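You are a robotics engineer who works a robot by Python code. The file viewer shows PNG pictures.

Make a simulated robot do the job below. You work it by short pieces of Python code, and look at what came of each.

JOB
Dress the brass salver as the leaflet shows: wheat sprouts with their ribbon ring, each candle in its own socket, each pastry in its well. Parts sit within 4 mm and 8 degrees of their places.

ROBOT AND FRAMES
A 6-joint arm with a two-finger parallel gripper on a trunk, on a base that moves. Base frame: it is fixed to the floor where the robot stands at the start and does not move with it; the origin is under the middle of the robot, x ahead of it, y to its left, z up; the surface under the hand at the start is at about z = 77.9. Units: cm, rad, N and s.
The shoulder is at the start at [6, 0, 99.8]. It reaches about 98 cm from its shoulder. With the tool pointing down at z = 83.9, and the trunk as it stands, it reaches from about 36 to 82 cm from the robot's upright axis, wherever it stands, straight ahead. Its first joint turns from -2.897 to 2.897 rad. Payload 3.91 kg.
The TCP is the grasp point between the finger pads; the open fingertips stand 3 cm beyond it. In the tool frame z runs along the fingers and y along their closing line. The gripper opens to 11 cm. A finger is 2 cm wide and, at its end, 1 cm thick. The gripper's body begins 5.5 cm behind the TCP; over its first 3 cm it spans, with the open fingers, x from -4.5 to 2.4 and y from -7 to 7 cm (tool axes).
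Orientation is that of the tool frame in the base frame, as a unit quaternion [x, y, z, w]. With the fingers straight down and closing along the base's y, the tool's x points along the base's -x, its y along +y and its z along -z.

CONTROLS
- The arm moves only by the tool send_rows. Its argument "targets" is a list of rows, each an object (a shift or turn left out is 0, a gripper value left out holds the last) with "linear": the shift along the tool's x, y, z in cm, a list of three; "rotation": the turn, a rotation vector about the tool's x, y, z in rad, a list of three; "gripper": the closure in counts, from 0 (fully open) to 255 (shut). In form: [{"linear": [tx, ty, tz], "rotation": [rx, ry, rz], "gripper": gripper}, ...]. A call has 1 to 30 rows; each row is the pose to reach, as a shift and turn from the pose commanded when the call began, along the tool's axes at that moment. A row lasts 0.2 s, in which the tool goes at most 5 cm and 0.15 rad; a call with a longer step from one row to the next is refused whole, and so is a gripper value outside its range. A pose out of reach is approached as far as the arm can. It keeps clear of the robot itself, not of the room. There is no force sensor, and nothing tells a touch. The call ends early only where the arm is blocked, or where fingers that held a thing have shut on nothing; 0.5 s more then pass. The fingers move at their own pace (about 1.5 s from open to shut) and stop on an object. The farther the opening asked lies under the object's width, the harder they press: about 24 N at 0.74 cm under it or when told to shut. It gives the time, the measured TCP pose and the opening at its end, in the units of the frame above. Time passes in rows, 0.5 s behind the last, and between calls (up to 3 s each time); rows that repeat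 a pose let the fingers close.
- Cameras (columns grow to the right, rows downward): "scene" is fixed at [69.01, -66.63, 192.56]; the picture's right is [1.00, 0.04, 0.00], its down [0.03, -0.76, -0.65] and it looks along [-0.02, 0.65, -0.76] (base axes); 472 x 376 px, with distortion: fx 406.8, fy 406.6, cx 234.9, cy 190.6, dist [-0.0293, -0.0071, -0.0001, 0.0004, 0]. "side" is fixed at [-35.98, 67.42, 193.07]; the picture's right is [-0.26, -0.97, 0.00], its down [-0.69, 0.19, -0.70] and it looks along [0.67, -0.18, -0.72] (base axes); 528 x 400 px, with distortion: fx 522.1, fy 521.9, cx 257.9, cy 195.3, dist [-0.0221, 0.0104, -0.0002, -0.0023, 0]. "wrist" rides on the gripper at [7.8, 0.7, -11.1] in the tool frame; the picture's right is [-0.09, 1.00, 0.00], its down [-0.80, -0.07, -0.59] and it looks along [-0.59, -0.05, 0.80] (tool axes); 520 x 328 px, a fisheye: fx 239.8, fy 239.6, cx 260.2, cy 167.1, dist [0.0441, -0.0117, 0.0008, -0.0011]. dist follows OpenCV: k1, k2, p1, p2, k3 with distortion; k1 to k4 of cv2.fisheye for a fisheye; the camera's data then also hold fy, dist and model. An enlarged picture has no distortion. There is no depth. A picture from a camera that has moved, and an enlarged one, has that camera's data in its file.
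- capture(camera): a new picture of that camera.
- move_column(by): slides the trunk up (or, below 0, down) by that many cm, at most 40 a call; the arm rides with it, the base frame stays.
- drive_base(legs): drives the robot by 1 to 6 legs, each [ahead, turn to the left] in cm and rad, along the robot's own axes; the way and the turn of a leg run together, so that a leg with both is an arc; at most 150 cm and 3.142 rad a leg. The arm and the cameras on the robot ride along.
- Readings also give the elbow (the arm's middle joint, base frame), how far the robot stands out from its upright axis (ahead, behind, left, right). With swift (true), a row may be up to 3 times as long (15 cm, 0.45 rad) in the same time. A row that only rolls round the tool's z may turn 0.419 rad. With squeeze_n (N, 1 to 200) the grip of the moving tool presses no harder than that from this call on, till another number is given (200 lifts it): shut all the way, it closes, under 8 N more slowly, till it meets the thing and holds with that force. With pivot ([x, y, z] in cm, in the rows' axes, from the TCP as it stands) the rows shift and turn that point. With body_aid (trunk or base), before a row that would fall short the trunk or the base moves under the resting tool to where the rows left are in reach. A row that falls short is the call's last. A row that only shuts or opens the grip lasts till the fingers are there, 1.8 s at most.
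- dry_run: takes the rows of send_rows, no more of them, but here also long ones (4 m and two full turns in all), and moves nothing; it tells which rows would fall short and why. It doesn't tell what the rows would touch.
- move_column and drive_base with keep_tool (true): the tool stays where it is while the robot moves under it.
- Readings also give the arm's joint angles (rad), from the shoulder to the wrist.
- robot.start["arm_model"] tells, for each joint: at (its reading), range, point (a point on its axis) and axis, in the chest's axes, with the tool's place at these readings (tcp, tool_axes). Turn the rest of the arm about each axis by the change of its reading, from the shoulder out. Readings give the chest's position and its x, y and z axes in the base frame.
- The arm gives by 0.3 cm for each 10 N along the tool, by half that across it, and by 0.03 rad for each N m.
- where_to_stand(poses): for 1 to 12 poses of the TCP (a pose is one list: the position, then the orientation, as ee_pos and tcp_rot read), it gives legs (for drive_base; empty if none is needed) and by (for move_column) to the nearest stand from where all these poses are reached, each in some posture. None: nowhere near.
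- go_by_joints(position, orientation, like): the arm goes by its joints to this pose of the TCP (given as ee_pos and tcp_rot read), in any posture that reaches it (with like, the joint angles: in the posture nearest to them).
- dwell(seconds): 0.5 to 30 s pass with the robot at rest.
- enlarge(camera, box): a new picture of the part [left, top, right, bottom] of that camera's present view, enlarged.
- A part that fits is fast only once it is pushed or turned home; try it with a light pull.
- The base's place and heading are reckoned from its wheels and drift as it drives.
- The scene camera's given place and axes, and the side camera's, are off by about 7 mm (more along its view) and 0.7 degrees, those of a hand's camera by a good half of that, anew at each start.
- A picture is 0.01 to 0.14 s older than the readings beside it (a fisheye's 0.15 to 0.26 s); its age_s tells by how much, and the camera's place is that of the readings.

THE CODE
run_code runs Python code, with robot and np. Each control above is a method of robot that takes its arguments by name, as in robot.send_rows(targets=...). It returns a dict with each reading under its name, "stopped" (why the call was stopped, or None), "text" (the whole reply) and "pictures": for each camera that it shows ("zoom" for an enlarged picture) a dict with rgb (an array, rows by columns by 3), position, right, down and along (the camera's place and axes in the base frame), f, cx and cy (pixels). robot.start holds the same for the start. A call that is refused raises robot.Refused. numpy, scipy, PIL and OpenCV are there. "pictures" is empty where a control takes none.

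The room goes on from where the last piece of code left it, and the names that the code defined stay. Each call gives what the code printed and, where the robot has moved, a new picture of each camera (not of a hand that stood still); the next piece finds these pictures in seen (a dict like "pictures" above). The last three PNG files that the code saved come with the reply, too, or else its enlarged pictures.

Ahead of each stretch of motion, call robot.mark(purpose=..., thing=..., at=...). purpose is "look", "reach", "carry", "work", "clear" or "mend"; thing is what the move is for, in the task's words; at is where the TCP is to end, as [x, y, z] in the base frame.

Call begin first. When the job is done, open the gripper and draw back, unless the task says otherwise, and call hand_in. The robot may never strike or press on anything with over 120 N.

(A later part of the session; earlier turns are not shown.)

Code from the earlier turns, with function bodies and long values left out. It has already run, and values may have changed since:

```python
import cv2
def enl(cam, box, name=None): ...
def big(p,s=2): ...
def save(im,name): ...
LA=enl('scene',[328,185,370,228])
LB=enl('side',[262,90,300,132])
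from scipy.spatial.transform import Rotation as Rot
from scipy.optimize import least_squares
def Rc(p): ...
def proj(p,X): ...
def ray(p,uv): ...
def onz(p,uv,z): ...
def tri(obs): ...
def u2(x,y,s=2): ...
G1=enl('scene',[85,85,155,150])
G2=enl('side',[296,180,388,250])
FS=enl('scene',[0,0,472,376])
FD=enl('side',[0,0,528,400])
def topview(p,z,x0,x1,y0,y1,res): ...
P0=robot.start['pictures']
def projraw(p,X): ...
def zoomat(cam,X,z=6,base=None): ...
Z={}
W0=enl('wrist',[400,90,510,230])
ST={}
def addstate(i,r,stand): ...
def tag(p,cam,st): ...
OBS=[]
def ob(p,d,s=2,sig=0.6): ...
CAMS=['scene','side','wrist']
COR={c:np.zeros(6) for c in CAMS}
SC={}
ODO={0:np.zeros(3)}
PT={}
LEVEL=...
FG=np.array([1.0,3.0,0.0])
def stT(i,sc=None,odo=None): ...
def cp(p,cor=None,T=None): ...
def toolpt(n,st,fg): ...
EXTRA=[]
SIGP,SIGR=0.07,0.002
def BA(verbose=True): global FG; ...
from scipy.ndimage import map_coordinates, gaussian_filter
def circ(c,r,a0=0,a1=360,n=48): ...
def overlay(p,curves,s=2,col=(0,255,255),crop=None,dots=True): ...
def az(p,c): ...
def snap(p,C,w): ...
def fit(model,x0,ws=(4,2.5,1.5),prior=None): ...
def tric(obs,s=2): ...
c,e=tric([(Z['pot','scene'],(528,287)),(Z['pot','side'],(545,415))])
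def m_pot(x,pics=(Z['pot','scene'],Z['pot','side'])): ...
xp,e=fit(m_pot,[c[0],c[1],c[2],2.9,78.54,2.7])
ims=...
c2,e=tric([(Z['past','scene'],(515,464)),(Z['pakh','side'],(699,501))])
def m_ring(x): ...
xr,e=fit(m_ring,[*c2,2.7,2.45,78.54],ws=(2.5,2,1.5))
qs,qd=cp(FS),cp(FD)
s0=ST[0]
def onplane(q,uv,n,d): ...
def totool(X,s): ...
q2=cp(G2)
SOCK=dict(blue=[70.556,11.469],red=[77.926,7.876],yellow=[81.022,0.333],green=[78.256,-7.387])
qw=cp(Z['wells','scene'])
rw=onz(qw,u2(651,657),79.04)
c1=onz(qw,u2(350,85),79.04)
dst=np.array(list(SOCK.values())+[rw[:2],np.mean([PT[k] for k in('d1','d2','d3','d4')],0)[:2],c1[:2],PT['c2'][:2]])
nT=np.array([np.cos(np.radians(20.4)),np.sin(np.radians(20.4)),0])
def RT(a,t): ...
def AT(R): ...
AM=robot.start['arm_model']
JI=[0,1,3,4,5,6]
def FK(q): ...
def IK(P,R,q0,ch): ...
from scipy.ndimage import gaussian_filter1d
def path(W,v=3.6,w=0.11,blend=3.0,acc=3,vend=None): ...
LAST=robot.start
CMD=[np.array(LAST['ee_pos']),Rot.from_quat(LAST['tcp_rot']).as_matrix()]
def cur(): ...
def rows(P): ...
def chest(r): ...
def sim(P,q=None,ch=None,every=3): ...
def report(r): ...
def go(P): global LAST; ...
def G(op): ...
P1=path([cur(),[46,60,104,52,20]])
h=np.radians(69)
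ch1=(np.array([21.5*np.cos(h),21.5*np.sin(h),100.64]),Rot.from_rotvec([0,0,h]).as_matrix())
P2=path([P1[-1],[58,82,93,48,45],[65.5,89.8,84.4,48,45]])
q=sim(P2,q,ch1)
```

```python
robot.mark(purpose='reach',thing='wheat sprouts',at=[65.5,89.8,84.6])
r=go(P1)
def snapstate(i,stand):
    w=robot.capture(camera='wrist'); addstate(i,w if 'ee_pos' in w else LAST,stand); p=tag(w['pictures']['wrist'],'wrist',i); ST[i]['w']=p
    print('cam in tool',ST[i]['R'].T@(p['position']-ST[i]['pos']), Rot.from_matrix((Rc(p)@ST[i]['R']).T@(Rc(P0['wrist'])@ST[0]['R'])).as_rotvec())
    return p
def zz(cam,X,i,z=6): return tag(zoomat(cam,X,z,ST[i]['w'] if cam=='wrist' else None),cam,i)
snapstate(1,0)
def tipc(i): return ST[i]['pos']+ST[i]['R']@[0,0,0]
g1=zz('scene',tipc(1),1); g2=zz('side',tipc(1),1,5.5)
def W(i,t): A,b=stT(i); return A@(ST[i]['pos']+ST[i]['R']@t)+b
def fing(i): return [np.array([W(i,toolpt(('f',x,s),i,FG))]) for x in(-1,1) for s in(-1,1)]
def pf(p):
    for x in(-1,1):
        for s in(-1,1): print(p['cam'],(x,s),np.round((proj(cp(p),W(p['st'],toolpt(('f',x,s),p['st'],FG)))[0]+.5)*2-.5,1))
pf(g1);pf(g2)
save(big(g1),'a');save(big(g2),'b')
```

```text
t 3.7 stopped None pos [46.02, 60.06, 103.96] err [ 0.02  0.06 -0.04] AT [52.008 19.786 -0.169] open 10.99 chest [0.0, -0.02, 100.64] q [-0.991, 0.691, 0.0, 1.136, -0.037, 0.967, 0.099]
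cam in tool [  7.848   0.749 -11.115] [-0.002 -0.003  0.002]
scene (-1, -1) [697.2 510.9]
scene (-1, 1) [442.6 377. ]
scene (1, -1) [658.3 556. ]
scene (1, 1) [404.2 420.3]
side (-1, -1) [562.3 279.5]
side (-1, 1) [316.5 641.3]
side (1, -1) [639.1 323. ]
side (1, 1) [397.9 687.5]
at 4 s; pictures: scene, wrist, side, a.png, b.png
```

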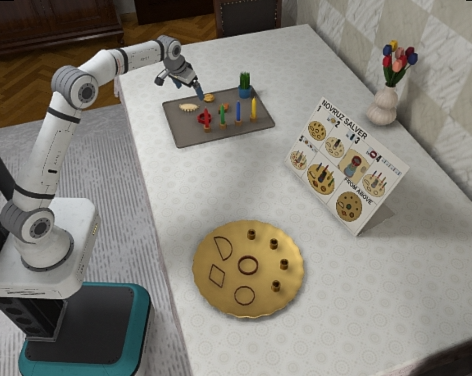

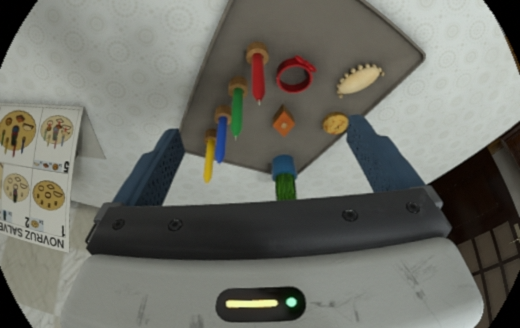

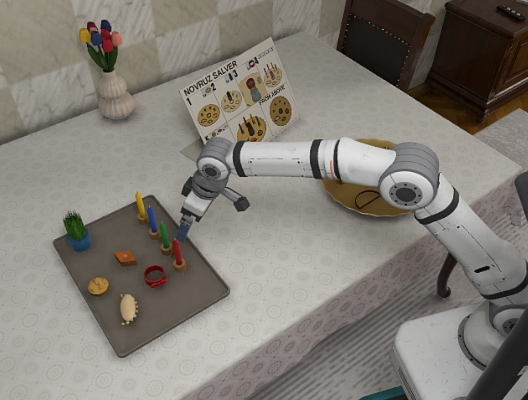

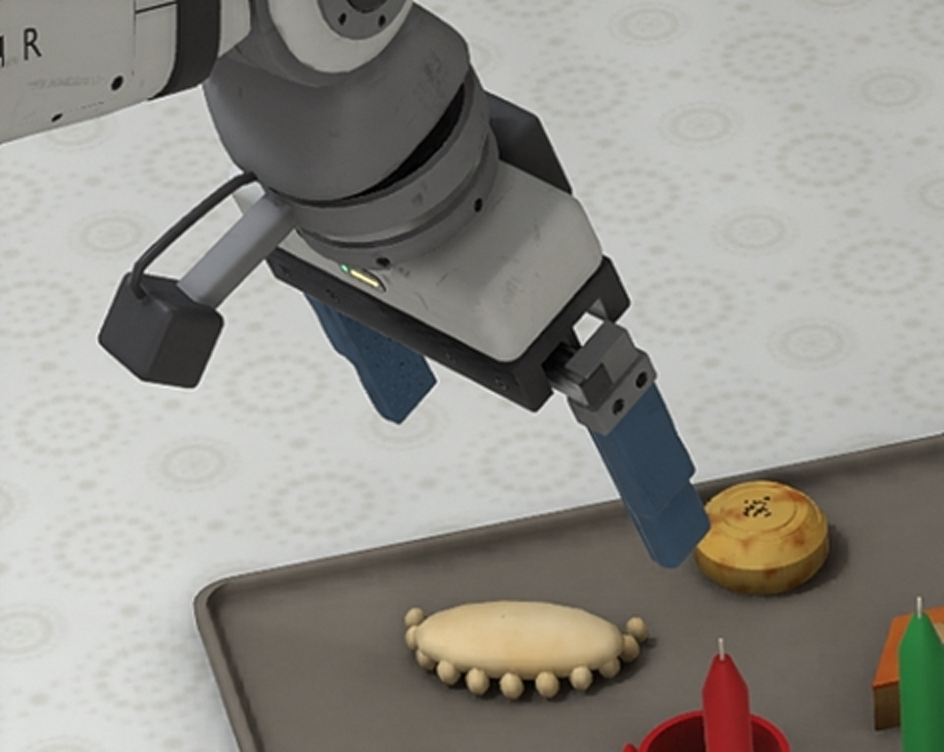

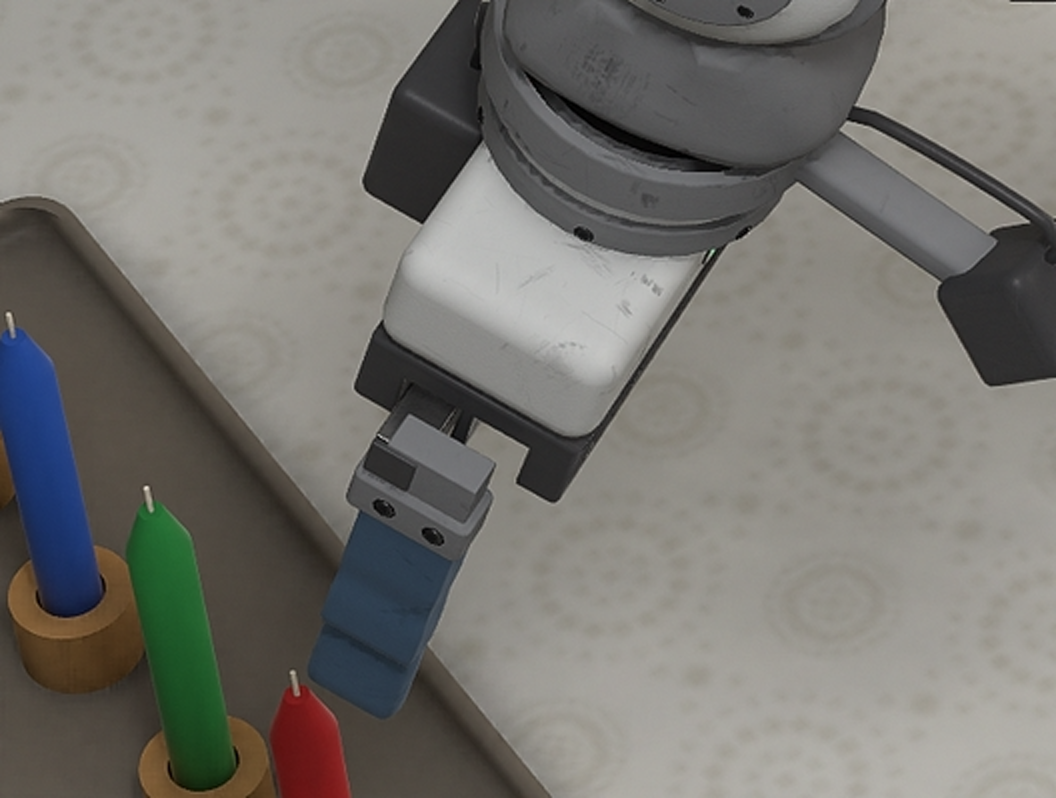

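```python
w1=tag(enl('wrist',[195,35,325,190]),'wrist',1); w2=tag(enl('wrist',[305,50,395,140]),'wrist',1)
def pp(p,names=None):
    q=cp(p);H,Wd=p['rgb'].shape[:2]
    for n in (names or PT):
        X=W(p['st'],PT[n]) if n.startswith('T_') else PT[n]
        uv=proj(q,X)[0]
        if 0<uv[0]<Wd and 0<uv[1]<H and (X-q['position'])@q['along']>0: print(n,tuple(float(v) for v in np.round((uv+.5)*2-.5,1)),end='; ')
    print()
pp(w1);pp(w2)
save(big(w1),'a');save(big(w2),'b')
```

```text
gog (1007.6, 654.4); pf (668.5, 715.0); pl (734.4, 632.8); pn (667.1, 549.4); pnb (661.9, 503.9); pr (597.6, 643.0); wb (268.5, 899.7); wg (369.6, 736.4); wr (513.4, 510.9); wy (190.6, 1020.9); 
b0 (848.9, 306.7); b10 (364.9, 585.8); b3 (682.6, 243.2); b4 (596.5, 267.5); b5 (512.2, 310.0); b6 (439.3, 366.1); b7 (383.9, 425.2); gog (312.8, 910.0);
at 4 s; pictures: a.png, b.png
```

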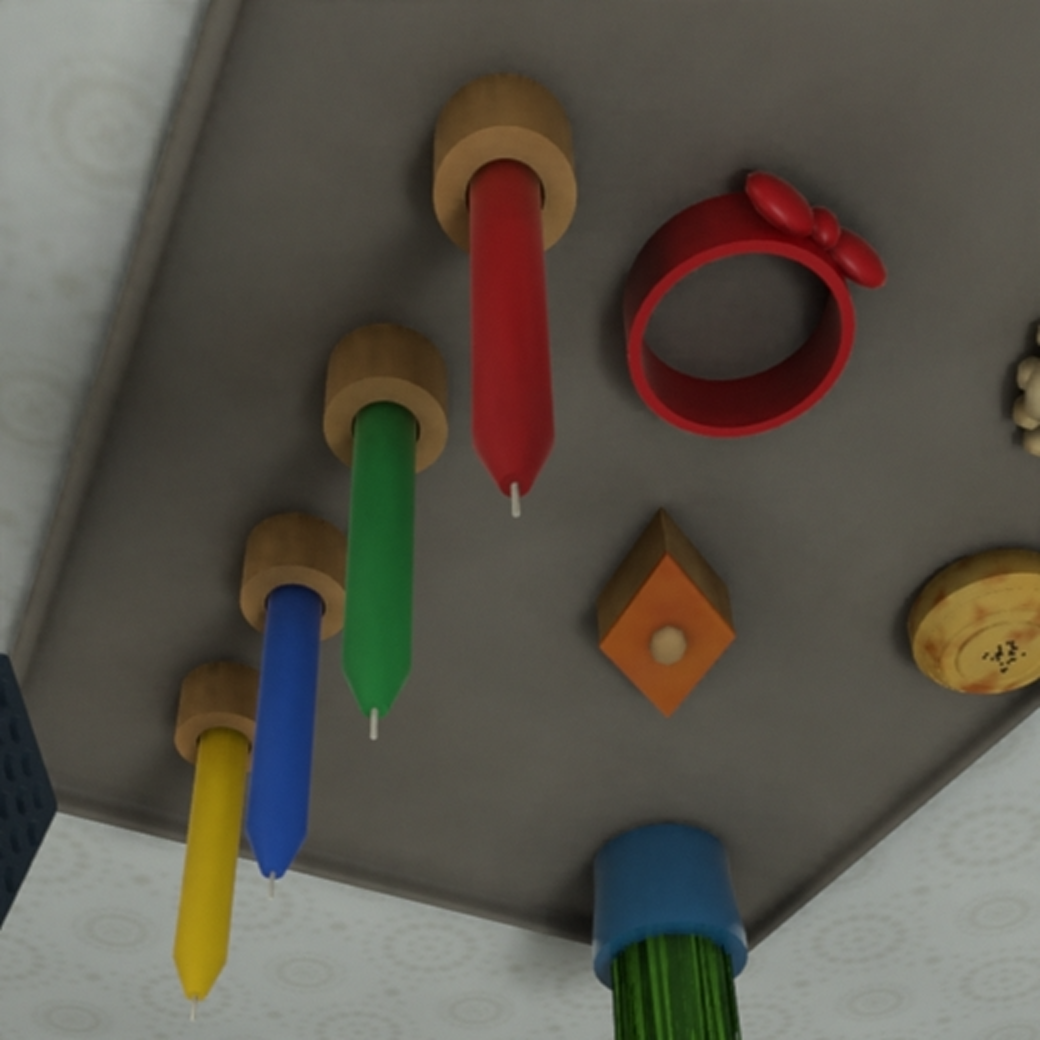

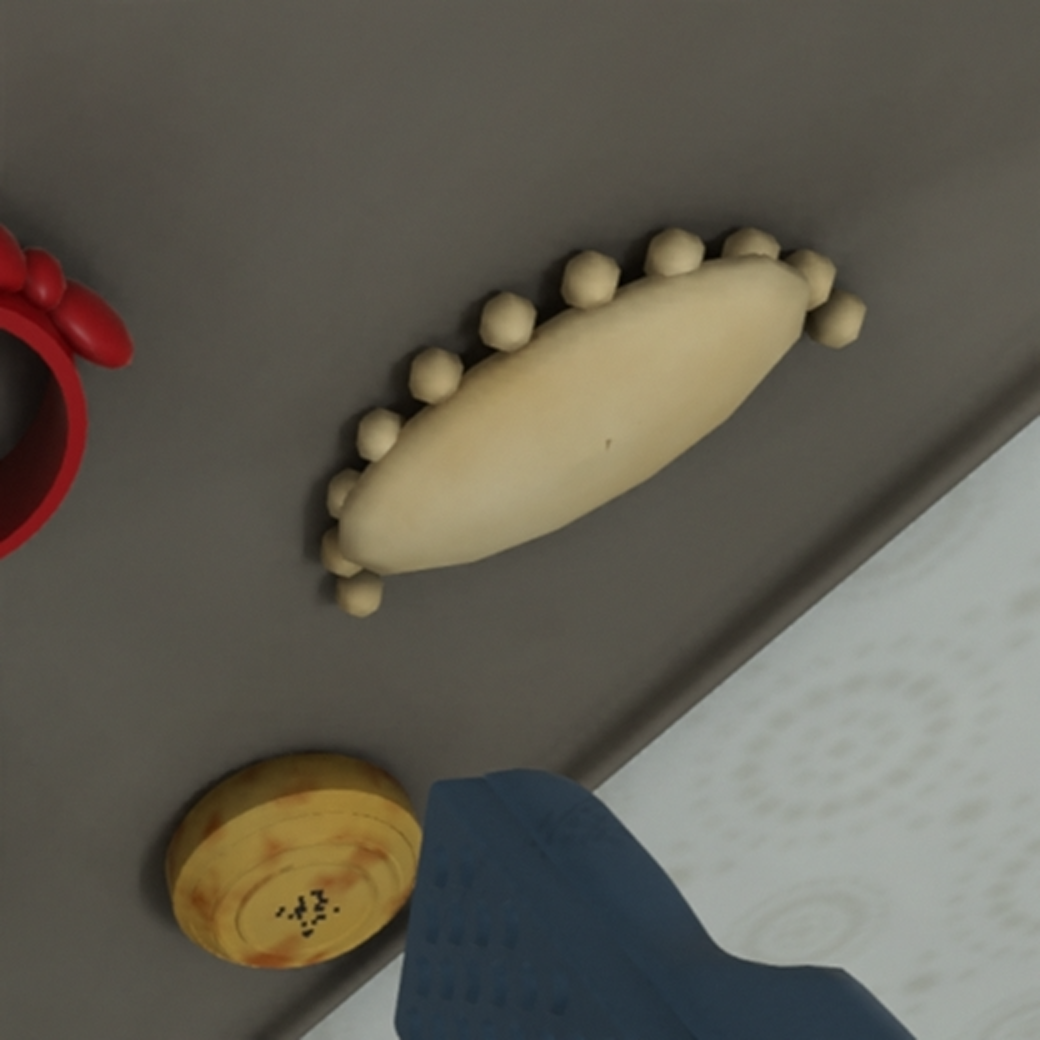

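```python
ob(w1,dict(gog=(1005,656),pf=(667,716),pl=(736,635),pn=(668,555),pnb=(662,508),pr=(599,647),wb=(272,895),wg=(373.5,737),wr=(516,514),wy=(193,1019)),sig=.8)
ob(w2,dict(b0=(837,319),b10=(360,594),b3=(675,256),b4=(591,279),b5=(508,321),b6=(436,376),b7=(381,435),gog=(309,911),pole=(608,443)),sig=1)
ob(Z['past','side'],dict(pole=(699,499))); ob(Z['past','scene'],dict(pole=(306,321))); ob(W0,dict(pole=(528,308)),sig=1)
ob(G2,dict(T_led=(568,312),T_sxp=(557,267),T_sp=(393,185),T_r1=(334,446),T_r2=(448,422),T_r4=(829,339)))
ob(g2,dict(T_led=(708,256),T_sp=(584,234),T_sxp=(743,232)))
ob(G1,dict(T_sm=(385,177),T_sxm=(283,148)))
ob(g1,{'T_led':(344,268),'T_sm':(478,205),'T_sxm':(383,262),'T_r1':(285,270),'T_r2':(332,294),'T_r4':(500,383),('f',-1,1):(438,381),('f',1,1):(399,424)})
PT.update(T_led=np.array([2.5,1,-9.]),T_sxp=np.array([2.6,1.5,-11.]),T_sxm=np.array([2.6,-1.5,-11.]),T_sp=np.array([0,3,-11.]),T_sm=np.array([0,-3,-11.]),T_r1=np.array([2.4,4.6,-6.5]),T_r2=np.array([2.4,2.6,-6.5]),T_r4=np.array([2.4,-4.6,-6.5]))
sd=BA()
for n in PT: print(n,PT[n],sd[4][n])
wa=tag(enl('wrist',[270,190,430,320]),'wrist',1); wb_=tag(enl('wrist',[100,180,200,270]),'wrist',1)
pp(wa,[n for n in PT if n[:2]=='T_']);pp(wb_,[n for n in PT if n[:2]=='T_'])
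save(big(wa),'a');save(big(wb_),'b')
```

```text
rms 0.6259653459932353
{'scene': array([-0.478, -0.041, -0.938, -0.003,  0.005, -0.001]), 'side': array([ 0.374,  0.102,  0.071, -0.001,  0.002, -0.008]), 'wrist': array([-0.273,  0.046,  0.618,  0.002,  0.003,  0.004])} [0.978 2.979 0.108] {0: array([0., 0., 0.])}
out side 0 ('f', -1, -1) [ 0.812 -2.439]
out side 1 T_led [ 1.354 -2.641]
b0 [37.546 82.056 78.911] [0.094 0.135 0.17 ]
b10 [45.973 81.742 78.913] [0.1   0.138 0.17 ]
b3 [39.139 79.038 78.861] [0.092 0.128 0.169]
b4 [40.308 78.471 78.875] [0.092 0.127 0.169]
b5 [41.62  78.246 78.875] [0.092 0.127 0.169]
b6 [42.948 78.377 78.888] [0.094 0.128 0.169]
b7 [44.154 78.805 78.878] [0.095 0.129 0.169]
c2 [61.659  1.759 78.777] [0.149 0.165 0.2  ]
d1 [58.469 -0.002 78.789] [0.145 0.167 0.2  ]
d2 [62.39  -2.948 78.807] [0.156 0.176 0.202]
d3 [61.627 -7.88  78.804] [0.161 0.187 0.204]
d4 [57.641 -4.913 78.813] [0.15  0.178 0.202]
gog [50.212 87.165 80.654] [0.109 0.152 0.174]
pf [59.658 82.294 80.396] [0.118 0.145 0.17 ]
pl [55.848 80.722 80.402] [0.113 0.139 0.171]
pn [55.259 76.631 80.393] [0.105 0.129 0.168]
pnb [55.307 76.7   78.389] [0.109 0.131 0.175]
pr [59.148 78.154 80.377] [0.113 0.135 0.169]
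wb [64.299 70.489 90.928] [0.115 0.119 0.143]
wg [57.772 68.024 90.927] [0.099 0.107 0.141]
wr [51.228 65.587 90.944] [0.082 0.094 0.137]
wy [70.885 72.926 90.918] [0.132 0.131 0.144]
T_led [ 2.505  0.709 -8.776] [0.048 0.042 0.102]
T_sxp [  3.027   1.293 -10.64 ] [0.06  0.048 0.113]
T_sxm [  2.623  -1.849 -10.52 ] [0.043 0.08  0.118]
T_sp [  0.49    3.231 -10.645] [0.062 0.047 0.112]
T_sm [ -0.319  -3.085 -10.571] [0.044 0.08  0.119]
T_r1 [ 2.353  4.613 -6.417] [0.045 0.04  0.103]
T_r2 [ 2.388  2.547 -6.461] [0.045 0.038 0.103]
T_r4 [ 2.415 -4.531 -6.505] [0.047 0.039 0.103]
pole [41.2   80.368 80.416] [0.093 0.131 0.167]
T_led (131.8, 677.5); T_r1 (773.0, 202.6); T_r2 (404.2, 225.5); 
T_r4 (267.9, 511.6);
at 4 s; pictures: a.png, b.png
```

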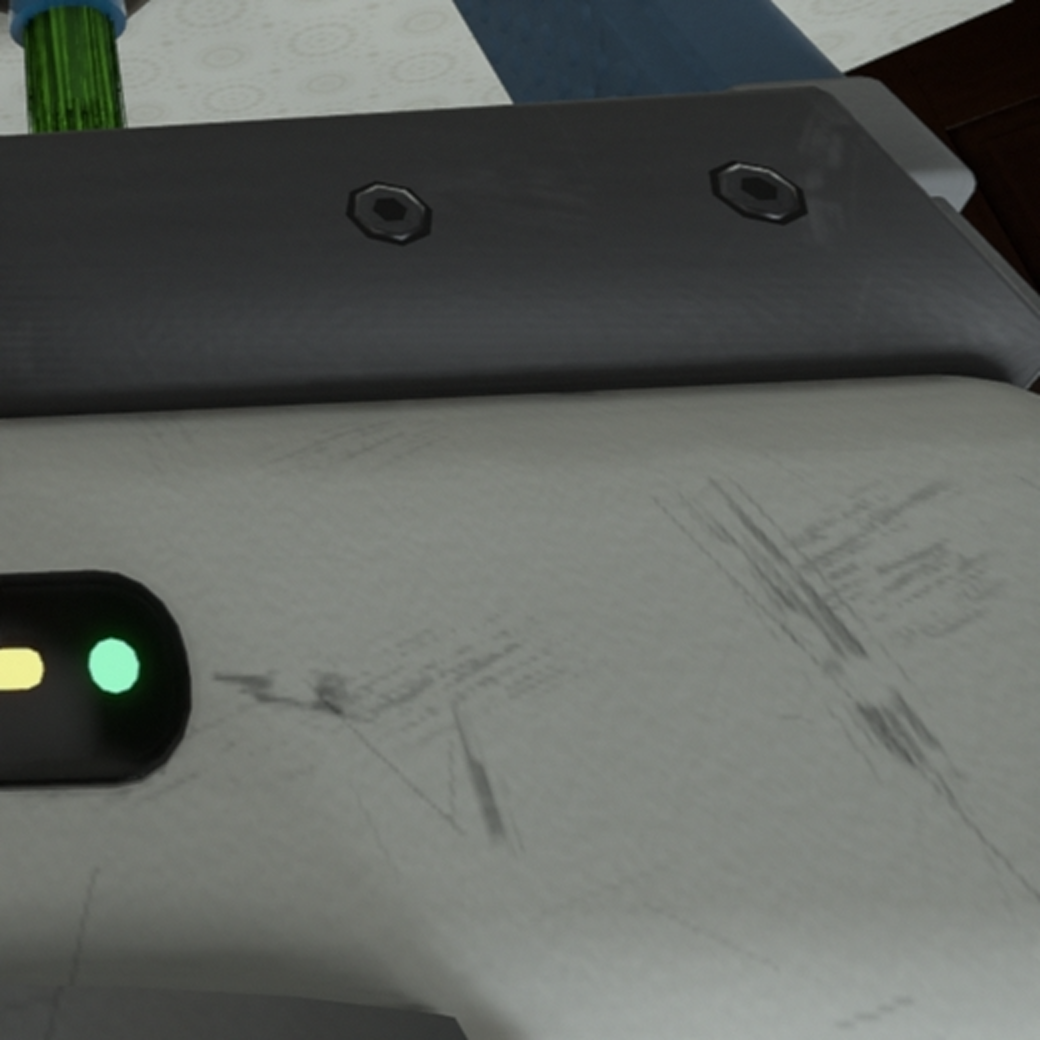

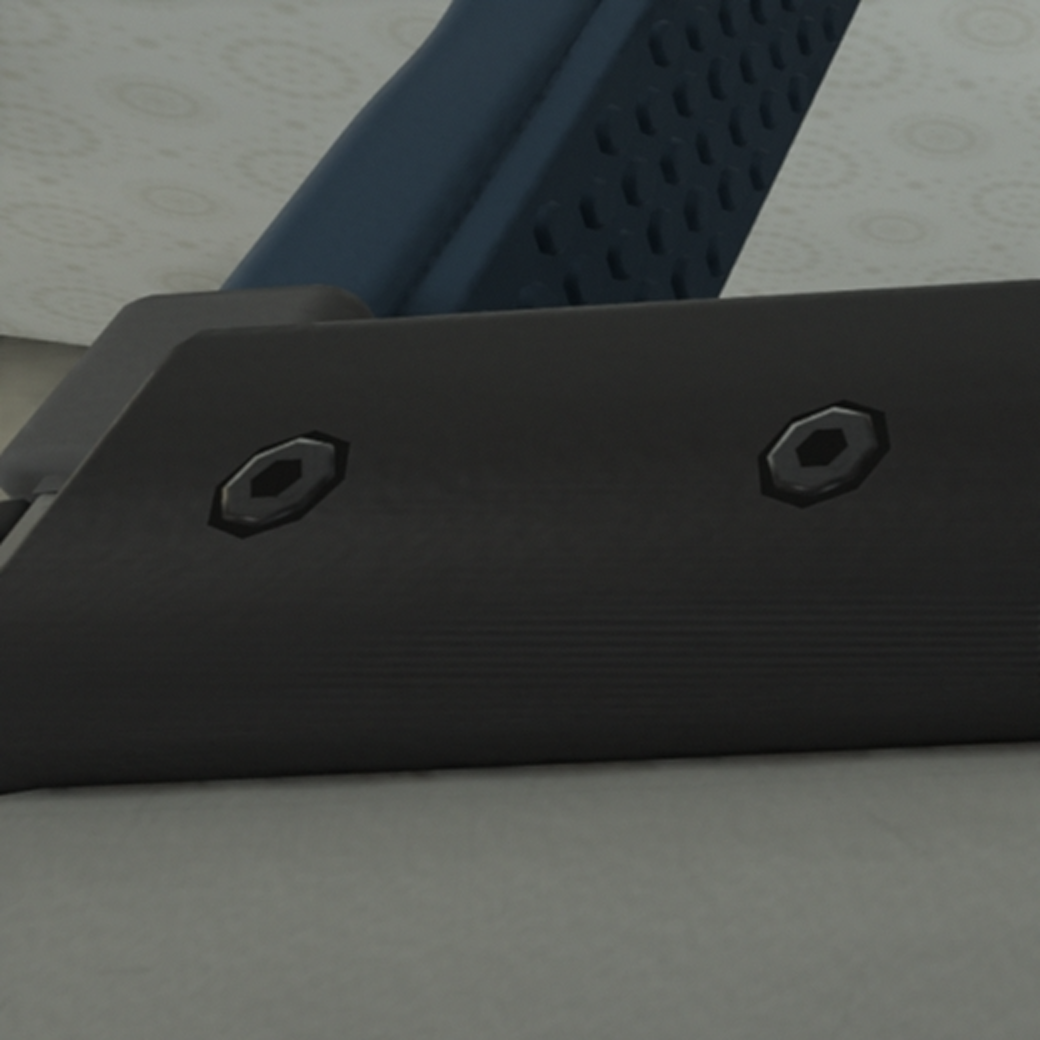

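```python
robot.mark(purpose='reach',thing='wheat sprouts',at=[65.5,89.8,84.6])
r=robot.drive_base(legs=[[0,float(np.radians(69))],[21.5,0]],keep_tool=True)
print(r['text']); LAST=r
snapstate(2,1); ODO[1]=np.zeros(3)
```

```text
time: 18.8
ee_pos: [46.97, 59.16, 104.06]
tcp_rot: [-0.423, 0.889, 0.074, 0.158]
opening: 10.99
joint angles: [0.401, 0.108, 0.0, 2.03, 0.047, 0.656, -0.12]
elbow: [19.21, 29.67, 139.38]
trunk travel left (down, up): [-42.3, 18.7]
robot x, y, heading: [11.08, 18.67, 1.203]
stands out: [54.5, 26.0, 26.3, 26.3]
chest position: [11.4, 18.56, 100.7]
chest axes: [[0.3621, 0.9321, -0.0002], [-0.9321, 0.3621, 0.0], [0.0, 0.0002, 1.0]]
cam in tool [  7.845   0.765 -11.135] [0.    0.001 0.002]
at 19 s; pictures: scene, wrist, side
```

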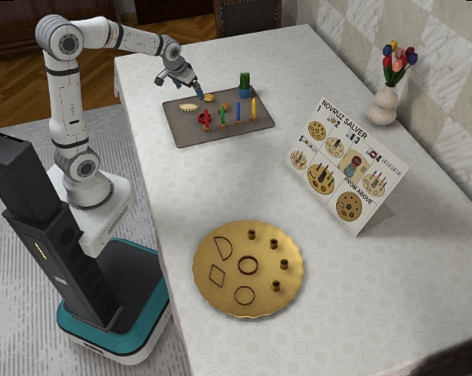

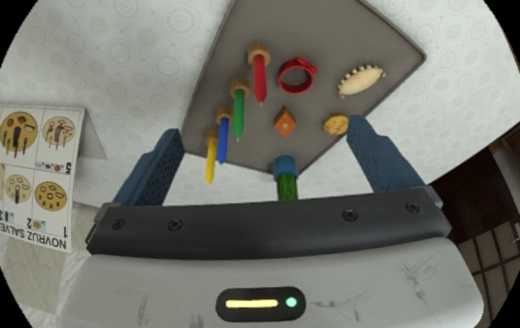

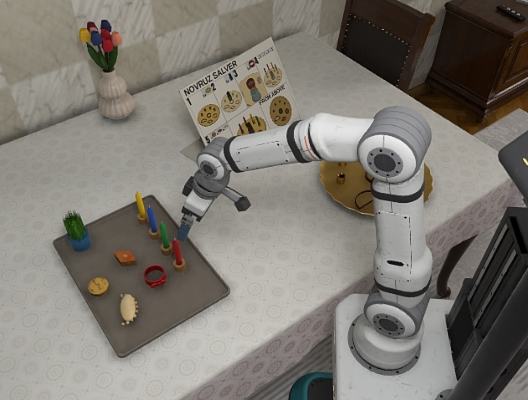

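```python
REF=1; ODO.clear(); ODO.update({0:np.array([1.,-1,0]),1:np.zeros(3)})
def cp(p,cor=None,T=None):
    c=(cor or COR)[p['cam']]; R=Rc(p); pos=p['position']+c[:3]@R; R=Rot.from_rotvec(c[3:]).as_matrix()@R
    if p['cam']=='wrist': A,b=T[p['st']] if T else stT(p['st'])
    else: A,b=T[-1] if T else stT(-1)
    pos=A@pos+b; R=R@A.T
    q=dict(p); q['position']=pos; q['right'],q['down'],q['along']=R; return q
ST[-1]=dict(pos=np.zeros(3),R=np.eye(3),op=0,stand=0)
ST[0]['w']=tag(P0['wrist'],'wrist',0)
for i in (0,1,2): ST[i]['epos']=ST[i]['pos'].copy(); ST[i]['eR']=ST[i]['R'].copy()
def renom():
    global CT,CR
    I=[i for i in ST if i>=0]
    CT=np.mean([ST[i]['eR'].T@(ST[i]['w']['position']-ST[i]['epos']) for i in I],0); CT=np.clip(CT,[7.75,.65,-11.15],[7.85,.75,-11.05])
    CR=Rot.from_matrix([Rc(ST[i]['w'])@ST[i]['eR'] for i in I]).mean().as_matrix()
    for i in I: fromcam(i)
def fromcam(i):
    s=ST[i]; s['R']=Rot.from_matrix(Rc(s['w']).T@CR).as_matrix(); s['pos']=s['w']['position']-s['R']@CT
renom()
def snapstate(stand=1):
    i=max(ST)+1
    w=robot.capture(camera='wrist'); addstate(i,w if 'ee_pos' in w else LAST,stand); s=ST[i]; s['w']=tag(w['pictures']['wrist'],'wrist',i)
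    s['epos']=s['pos'].copy(); s['eR']=s['R'].copy(); fromcam(i); s['cmd']=(CMD[0].copy(),CMD[1].copy())
    print('state',i,'cam-derived',s['pos'],AT(s['R']),'ee',s['epos'],AT(s['eR']),'cmd',cur()); return i
def BA(verbose=True):
    global FG
    names=sorted({o[2] for o in OBS if isinstance(o[2],str)}); sts=sorted({o[0]['st'] for o in OBS}); stands=[s for s in ODO if s!=REF]
    for n in names:
        if n not in PT: PT[n]=tri([(cp(o[0]),o[1]) for o in OBS if o[2]==n])[0]
    x0=np.concatenate([COR[c] for c in CAMS]+[FG]+[SC.get(i,np.zeros(6)) for i in sts]+[ODO[s] for s in stands]+[PT[n] for n in names])
    def un(x):
        cor={c:x[6*i:6*i+6] for i,c in enumerate(CAMS)};fg=x[18:21];k=21
        sc={s:x[k+6*i:k+6*i+6] for i,s in enumerate(sts)};k+=6*len(sts)
        odo={s:x[k+3*i:k+3*i+3] for i,s in enumerate(stands)};k+=3*len(stands)
        return cor,fg,sc,odo,{n:x[k+3*i:k+3*i+3] for i,n in enumerate(names)}
    def res(x):
        cor,fg,sc,odo,pt=un(x); T={s:stT(s,sc,odo) for s in sts+[-1]}; cache={}; r=[]
        for p,uv,n,sig in OBS:
            key=(p['cam'],p['st'] if p['cam']=='wrist' else 0)
            if key not in cache: q=cp(p,cor,T); cache[key]=(q['position'],Rc(q))
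            pos,R=cache[key]
            if isinstance(n,str) and not n.startswith('T_'): X=pt[n]
            else:
                s=ST[p['st']];A,b=T[p['st']]; X=A@(s['pos']+s['R']@(pt[n] if isinstance(n,str) else toolpt(n,p['st'],fg)))+b
            q=R@(X-pos); r+= [(p['f']*q[0]/q[2]+p['cx']-uv[0])/sig,(p['f']*q[1]/q[2]+p['cy']-uv[1])/sig]
        for c in CAMS: r+=list(cor[c]/(np.array([.5,.5,1.0,.009,.009,.009])*(.55 if c=='wrist' else 1)))
        r+=list((fg-[1,3,0])/[.06,.1,.06])
        for s in sts: r+=list(sc[s]/np.array([SIGP]*3+[SIGR]*3))
        for s in stands: r+=list(odo[s]/[3,3,.05])
        for g,sg in LEVEL:
            z=np.array([pt[n][2] for n in g if n in pt]); r+=list((z-z.mean())/sg)
        for f in EXTRA: r+=list(f(pt))
        return np.array(r)
    sol=least_squares(res,x0,x_scale='jac',loss='soft_l1',f_scale=2.5,max_nfev=12)
    cor,FG,sc,odo,pt=un(sol.x); COR.update(cor);SC.update(sc);ODO.update(odo);PT.update(pt)
    r=sol.fun[:2*len(OBS)].reshape(-1,2)
    cov=np.linalg.pinv(sol.jac.T@sol.jac); sd=un(np.sqrt(np.diag(cov)))
    if verbose:
        print('rms',np.sqrt((r**2).mean())); print(COR,FG,ODO)
        for s in sts: print('SC',s,SC[s][:3],SC[s][3:]*1000)
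        for o,e in zip(OBS,r):
            if np.abs(e).max()>2.5: print('out',o[0]['cam'],o[0]['st'],o[2],e)
    return sd
ob(wa,dict(T_led=(114,666),T_r1=(758,191),T_r2=(389,211)),sig=1.5); ob(wb_,dict(T_r4=(278,481),T_r3=(824,451)),sig=1.5)
PT['T_r3']=np.array([2.4,-2.5,-6.5])
EXTRA.append(lambda pt: np.r_[(pt['T_r1']-pt['T_r4']*[1,-1,1])/.02,(pt['T_r2']-pt['T_r3']*[1,-1,1])/.02,(pt['T_r2'][0]-2.42)/.04,(pt['T_r1']-pt['T_r2'])[[0,2]]/.01,(pt['T_sp']-pt['T_sm']*[-1,-1,1])/.04])
for n in PT:
    if n[:2]!='T_': PT[n]=PT[n]+[1,-1,0]
w3=tag(enl('wrist',[195,35,395,190]),'wrist',2); g3=zz('scene',ST[1]['pos'],2); g4=zz('side',ST[1]['pos'],2,5.5)
print(g3['position'],g4['position'])
save(big(w3),'a');save(big(g3),'b');save(big(g4),'c')
```

```text
[ 69.01 -66.63 192.56] [-35.97  67.42 193.07]
at 19 s; pictures: a.png, b.png, c.png
```

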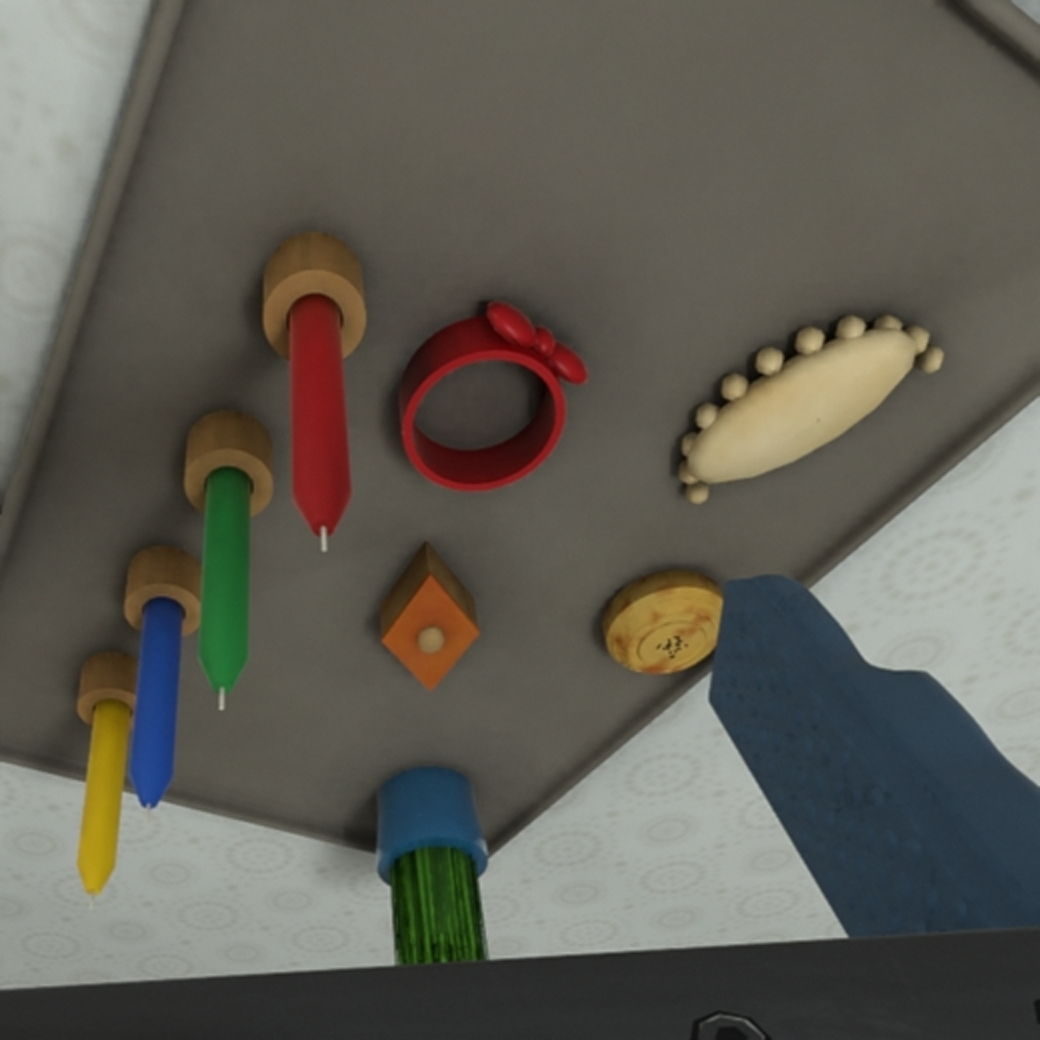

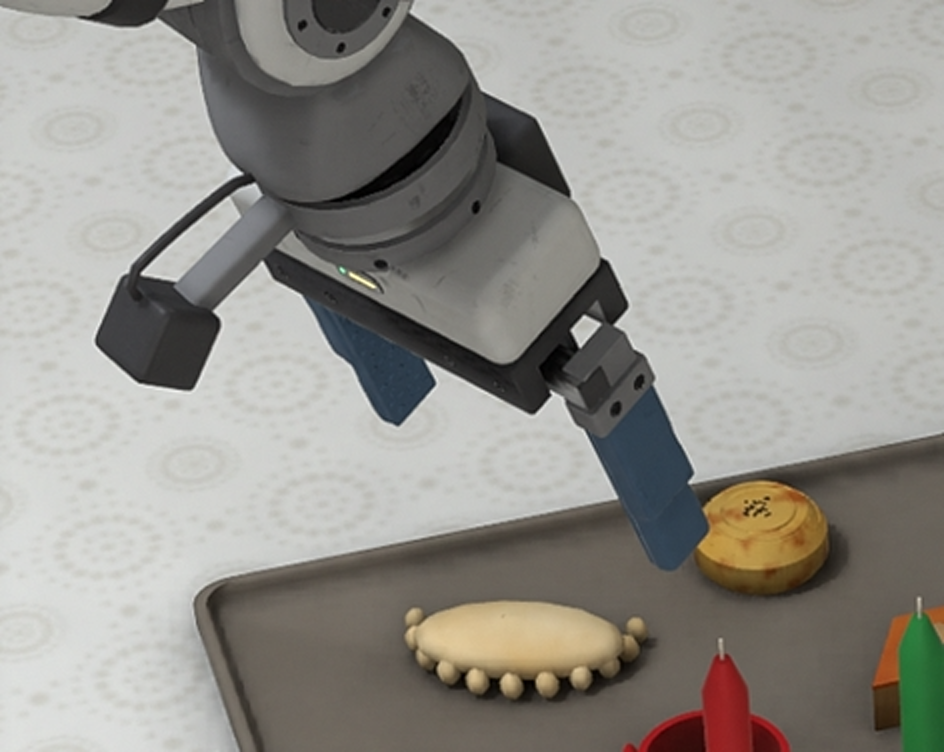

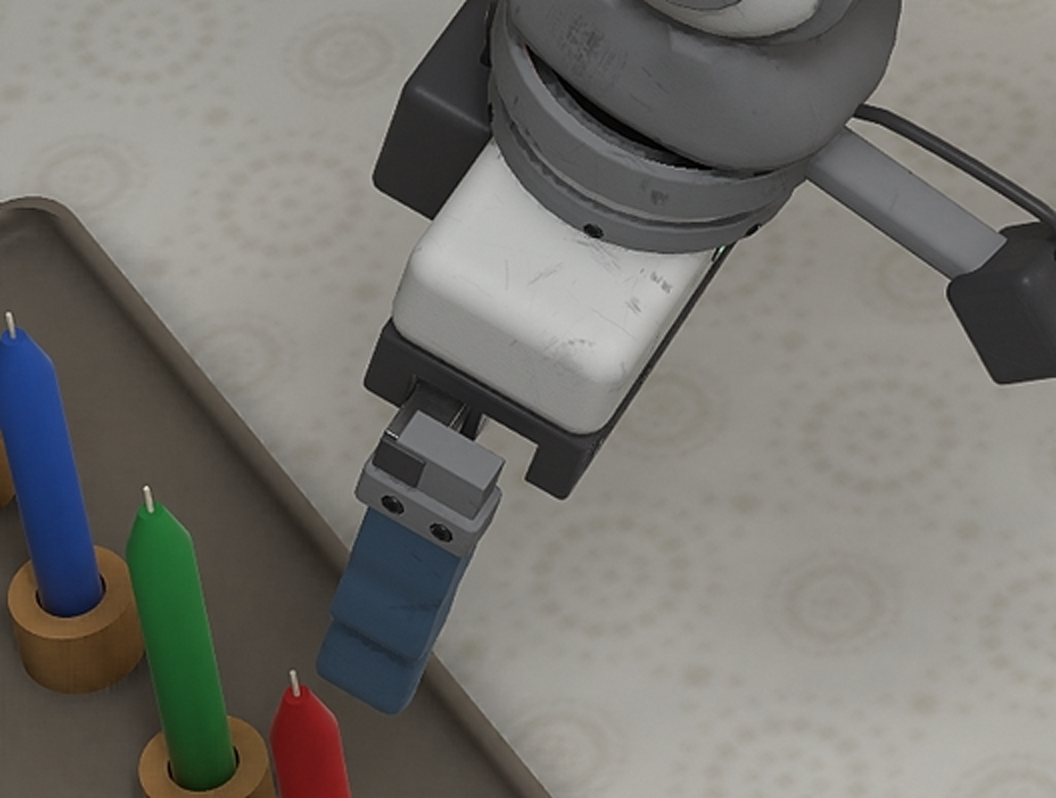

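```python
ob(w3,dict(gog=(671,646),pf=(431,689),pl=(479,631),pn=(430,575),pnb=(427,542),pr=(381,640),wg=(221.5,707),wr=(324,549),wy=(91,907),b0=(930,359),b3=(850,329),b4=(809,340),b5=(768,360),b6=(734,386),b7=(708,415),b10=(697,492),pole=(817,420)),sig=.8)
ob(g3,{'T_led':(342,270.5),'T_sm':(476,207),'T_sxm':(380.5,264),'T_r1':(283,272),'T_r2':(330,296),'T_r4':(497.5,385),('f',-1,1):(436,383),('f',1,1):(397,426)})
ob(g4,dict(T_sp=(593.5,231),T_sxp=(753,231)))
OBS[:]=[o for o in OBS if not(o[0] is g2 and o[2]=='T_led')]
sd=BA()
for n in PT: print(n,PT[n],sd[4][n])
c,e=tric([(Z['pot','scene'],(528,287)),(Z['pot','side'],(545,415))])
xp,e=fit(lambda x:m_pot(x,(Z['pot','scene'],Z['pot','side'],w1,w3)),[c[0],c[1],c[2]+.1,2.92,78.4,2.63]); print('pot',xp,e)
CMD[0]=ST[2]['pos'].copy(); CMD[1]=ST[2]['R'].copy(); print(cur(),AT(CMD[1]))
Rg=RT(48,40); Pg=xp[:3]-Rg@[0,0,1.8]; print(Pg)
P2=path([cur(),[*(Pg-Rg@[0,0,9]),48,40],[*Pg,48,40]]); q=sim(P2)
P3=path([P2[-1],[*Pg[:2],101,48,40],[68.4,0,101,15,40],[68.4,0,84.4,15,40]]); sim(P3,q)
```

```text
rms 0.5156123251614143
{'scene': array([-0.085,  0.134, -1.202, -0.004,  0.007, -0.002]), 'side': array([ 0.271, -0.012, -0.266,  0.   ,  0.001, -0.007]), 'wrist': array([-0.278,  0.127,  0.566,  0.   ,  0.   ,  0.004])} [0.974 2.995 0.099] {0: array([ 0.126, -0.02 , -0.015]), 1: array([0., 0., 0.])}
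SC 0 [ 0.013  0.027 -0.057] [-1.279  0.566 -1.309]
SC 1 [-0.024 -0.008  0.042] [ 0.957 -1.709 -1.113]
SC 2 [ 0.01  -0.008  0.01 ] [-1.906  0.543 -1.211]
b0 [38.776 81.617 78.915] [0.101 0.114 0.147]
b10 [47.225 81.182 78.905] [0.102 0.113 0.148]
b3 [40.333 78.57  78.86 ] [0.097 0.108 0.147]
b4 [41.497 77.984 78.873] [0.096 0.107 0.147]
b5 [42.811 77.738 78.87 ] [0.096 0.107 0.147]
b6 [44.14  77.85  78.882] [0.096 0.107 0.147]
b7 [45.354 78.264 78.874] [0.097 0.108 0.147]
c2 [61.881  0.768 78.73 ] [0.198 0.185 0.178]
d1 [58.661 -0.954 78.743] [0.199 0.187 0.178]
d2 [62.551 -3.963 78.761] [0.21  0.196 0.18 ]
d3 [61.719 -8.897 78.759] [0.22  0.207 0.181]
d4 [57.766 -5.867 78.768] [0.21  0.198 0.179]
gog [51.56  86.561 80.633] [0.111 0.124 0.15 ]
pf [60.958 81.545 80.363] [0.112 0.121 0.148]
pl [57.117 80.024 80.371] [0.109 0.115 0.149]
pn [56.479 75.936 80.364] [0.1   0.108 0.147]
pnb [56.519 76.002 78.361] [0.103 0.11  0.154]
pr [60.394 77.405 80.346] [0.106 0.114 0.147]
wb [65.48  69.64  90.916] [0.106 0.11  0.127]
wg [58.905 67.274 90.915] [0.094 0.098 0.125]
wr [52.303 64.93  90.929] [0.083 0.087 0.123]
wy [72.116 71.975 90.906] [0.12  0.121 0.128]
T_led [ 2.503  0.647 -8.838] [0.03  0.015 0.095]
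T_sxp [  2.948   1.242 -10.561] [0.035 0.032 0.104]
T_sxm [  2.571  -1.933 -10.541] [0.031 0.057 0.108]
T_sp [  0.396   3.183 -10.566] [0.029 0.029 0.099]
T_sm [ -0.382  -3.177 -10.575] [0.026 0.037 0.1  ]
T_r1 [ 2.356  4.589 -6.438] [0.022 0.02  0.095]
T_r2 [ 2.357  2.518 -6.439] [0.022 0.016 0.095]
T_r4 [ 2.359 -4.587 -6.446] [0.023 0.019 0.095]
pole [42.423 79.876 80.416] [0.098 0.11  0.146]
T_r3 [ 2.356 -2.518 -6.44 ] [0.027 0.017 0.096]
pot [68.104 90.229 83.085  2.944 78.35   2.628] 0.28813272775886944
[ 46.966  59.161 104.032  50.833  20.016] [50.833 20.016 -0.145]
[67.33  89.369 84.464]
0 [ 47.5  59.9 103.7  50.7  20.6] [ 0.4   0.12  2.    0.05  0.66 -0.12] 0.0
3 [ 51.6  66.4 100.5  50.   25.6] [ 0.37  0.3   1.88  0.04  0.52 -0.07] 0.0
6 [56.7 74.5 96.5 49.2 31.8] [ 0.34  0.52  1.67 -0.01  0.39  0.01] 0.0
9 [61.8 82.5 92.5 48.3 37.9] [ 0.31  0.76  1.4  -0.09  0.32  0.12] 0.0
12 [66.2 88.1 86.4 48.  40. ] [ 0.31  1.01  1.09 -0.1   0.34  0.14] 0.0
14 [67.3 89.4 84.5 48.  40. ] [ 0.31  1.09  0.99 -0.09  0.36  0.13] 0.0
rows 15 max joint step 0.11
0 [67.3 89.4 85.5 48.  40. ] [ 0.31  1.08  0.99 -0.09  0.38  0.12] 0.0
3 [67.3 89.4 94.2 48.  40. ] [ 0.31  0.98  0.94 -0.07  0.52  0.1 ] 0.0
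6 [ 67.4  83.6 101.   45.9  40. ] [ 0.36  0.78  1.13 -0.05  0.53  0.08] 0.0
9 [ 67.5  72.9 101.   41.9  40. ] [ 0.47  0.59  1.49 -0.01  0.37  0.01] 0.0
12 [ 67.7  62.1 101.   37.9  40. ] [ 0.6   0.44  1.74  0.15  0.27 -0.19] 0.0
15 [ 67.8  51.4 101.   34.   40. ] [ 0.77  0.32  1.92  0.46  0.23 -0.58] 0.0
18 [ 67.9  40.7 101.   30.   40. ] [ 0.97  0.25  2.03  0.79  0.27 -1.  ] 0.0
21 [ 68.   30.  101.   26.1  40. ] [ 1.2   0.22  2.07  0.96  0.35 -1.29] 0.0
24 [ 68.2  19.2 101.   22.1  40. ] [ 1.43  0.23  2.05  1.    0.46 -1.44] 0.0
27 [ 68.3   8.5 101.   18.1  40. ] [ 1.64  0.3   1.95  0.97  0.56 -1.51] 0.0
30 [68.4  0.1 96.9 15.  40. ] [ 1.78  0.43  1.87  1.04  0.59 -1.66] 0.0
33 [68.4  0.  87.1 15.  40. ] [ 1.78  0.6   1.92  1.37  0.51 -2.06] 0.0
35 [68.4  0.  84.4 15.  40. ] [ 1.78  0.65  1.92  1.47  0.5  -2.17] 0.0
rows 36 max joint step 0.15
at 19 s; pictures: none, as the robot has not moved
```

```python
robot.mark(purpose='reach',thing='wheat sprouts',at=Pg.tolist())
r=go(path([[*cur(),0],[*(Pg-Rg@[0,0,11]),48,40,G(8.2)],[*(Pg-Rg@[0,0,6]),48,40,G(8.2)]]))
i=snapstate()
w4=tag(enl('wrist',[200,70,320,205]),'wrist',i); g5=zz('scene',[62,86,90],i,5.5); g6=zz('side',[62,86,91],i,4.5)
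pp(w4);pp(g5);pp(g6)
save(overlay(w4,[C for q,C in m_pot(xp,[w4])]),'a');save(big(g5),'b');save(big(g6),'c')
```

```text
t 21.8 stopped None pos [64.6, 86.52, 89.0] err [-0.149  0.017 -0.06 ] AT [48.137 39.998  0.072] open 8.3 chest [11.4, 18.57, 100.7] q [0.307, 0.929, 0.0, 1.215, -0.113, 0.305, 0.152]
state 3 cam-derived [64.671 86.399 88.916] [48.119 39.879  0.033] ee [64.6  86.52 89.  ] [48.137 39.998  0.072] cmd [64.749 86.503 89.06  48.    40.   ]

b10 (117.6, 682.4); b5 (3.6, 733.9); b6 (36.1, 732.3); b7 (66.4, 726.4); gog (227.9, 570.8); pf (447.2, 651.5); pl (352.6, 673.2); pn (332.0, 735.5); pr (429.9, 714.2); wb (551.1, 618.1); wg (374.4, 655.0); wr (193.9, 691.9); wy (726.4, 582.6); T_led (393.5, 368.7); T_sxp (355.7, 355.3); T_sxm (420.0, 379.0); T_sp (354.0, 278.1); T_sm (483.2, 323.4); T_r1 (352.8, 350.6); T_r2 (390.0, 370.9); T_r4 (520.6, 442.1); T_r3 (482.1, 421.1); 
pf (737.5, 672.8); pl (801.1, 759.0); pn (941.2, 744.4); pnb (950.3, 784.1); pr (877.0, 656.7); wb (1054.7, 249.4); wy (948.8, 114.4); T_led (656.8, 416.2); T_sxp (677.9, 423.0); T_sxm (736.8, 337.1); T_sp (563.2, 408.9); T_sm (684.5, 236.3); T_r1 (534.9, 534.8); T_r2 (581.6, 483.4); T_r4 (734.9, 314.7); T_r3 (691.2, 362.7);
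at 22 s; pictures: scene, wrist, side, a.png, b.png, c.png
```

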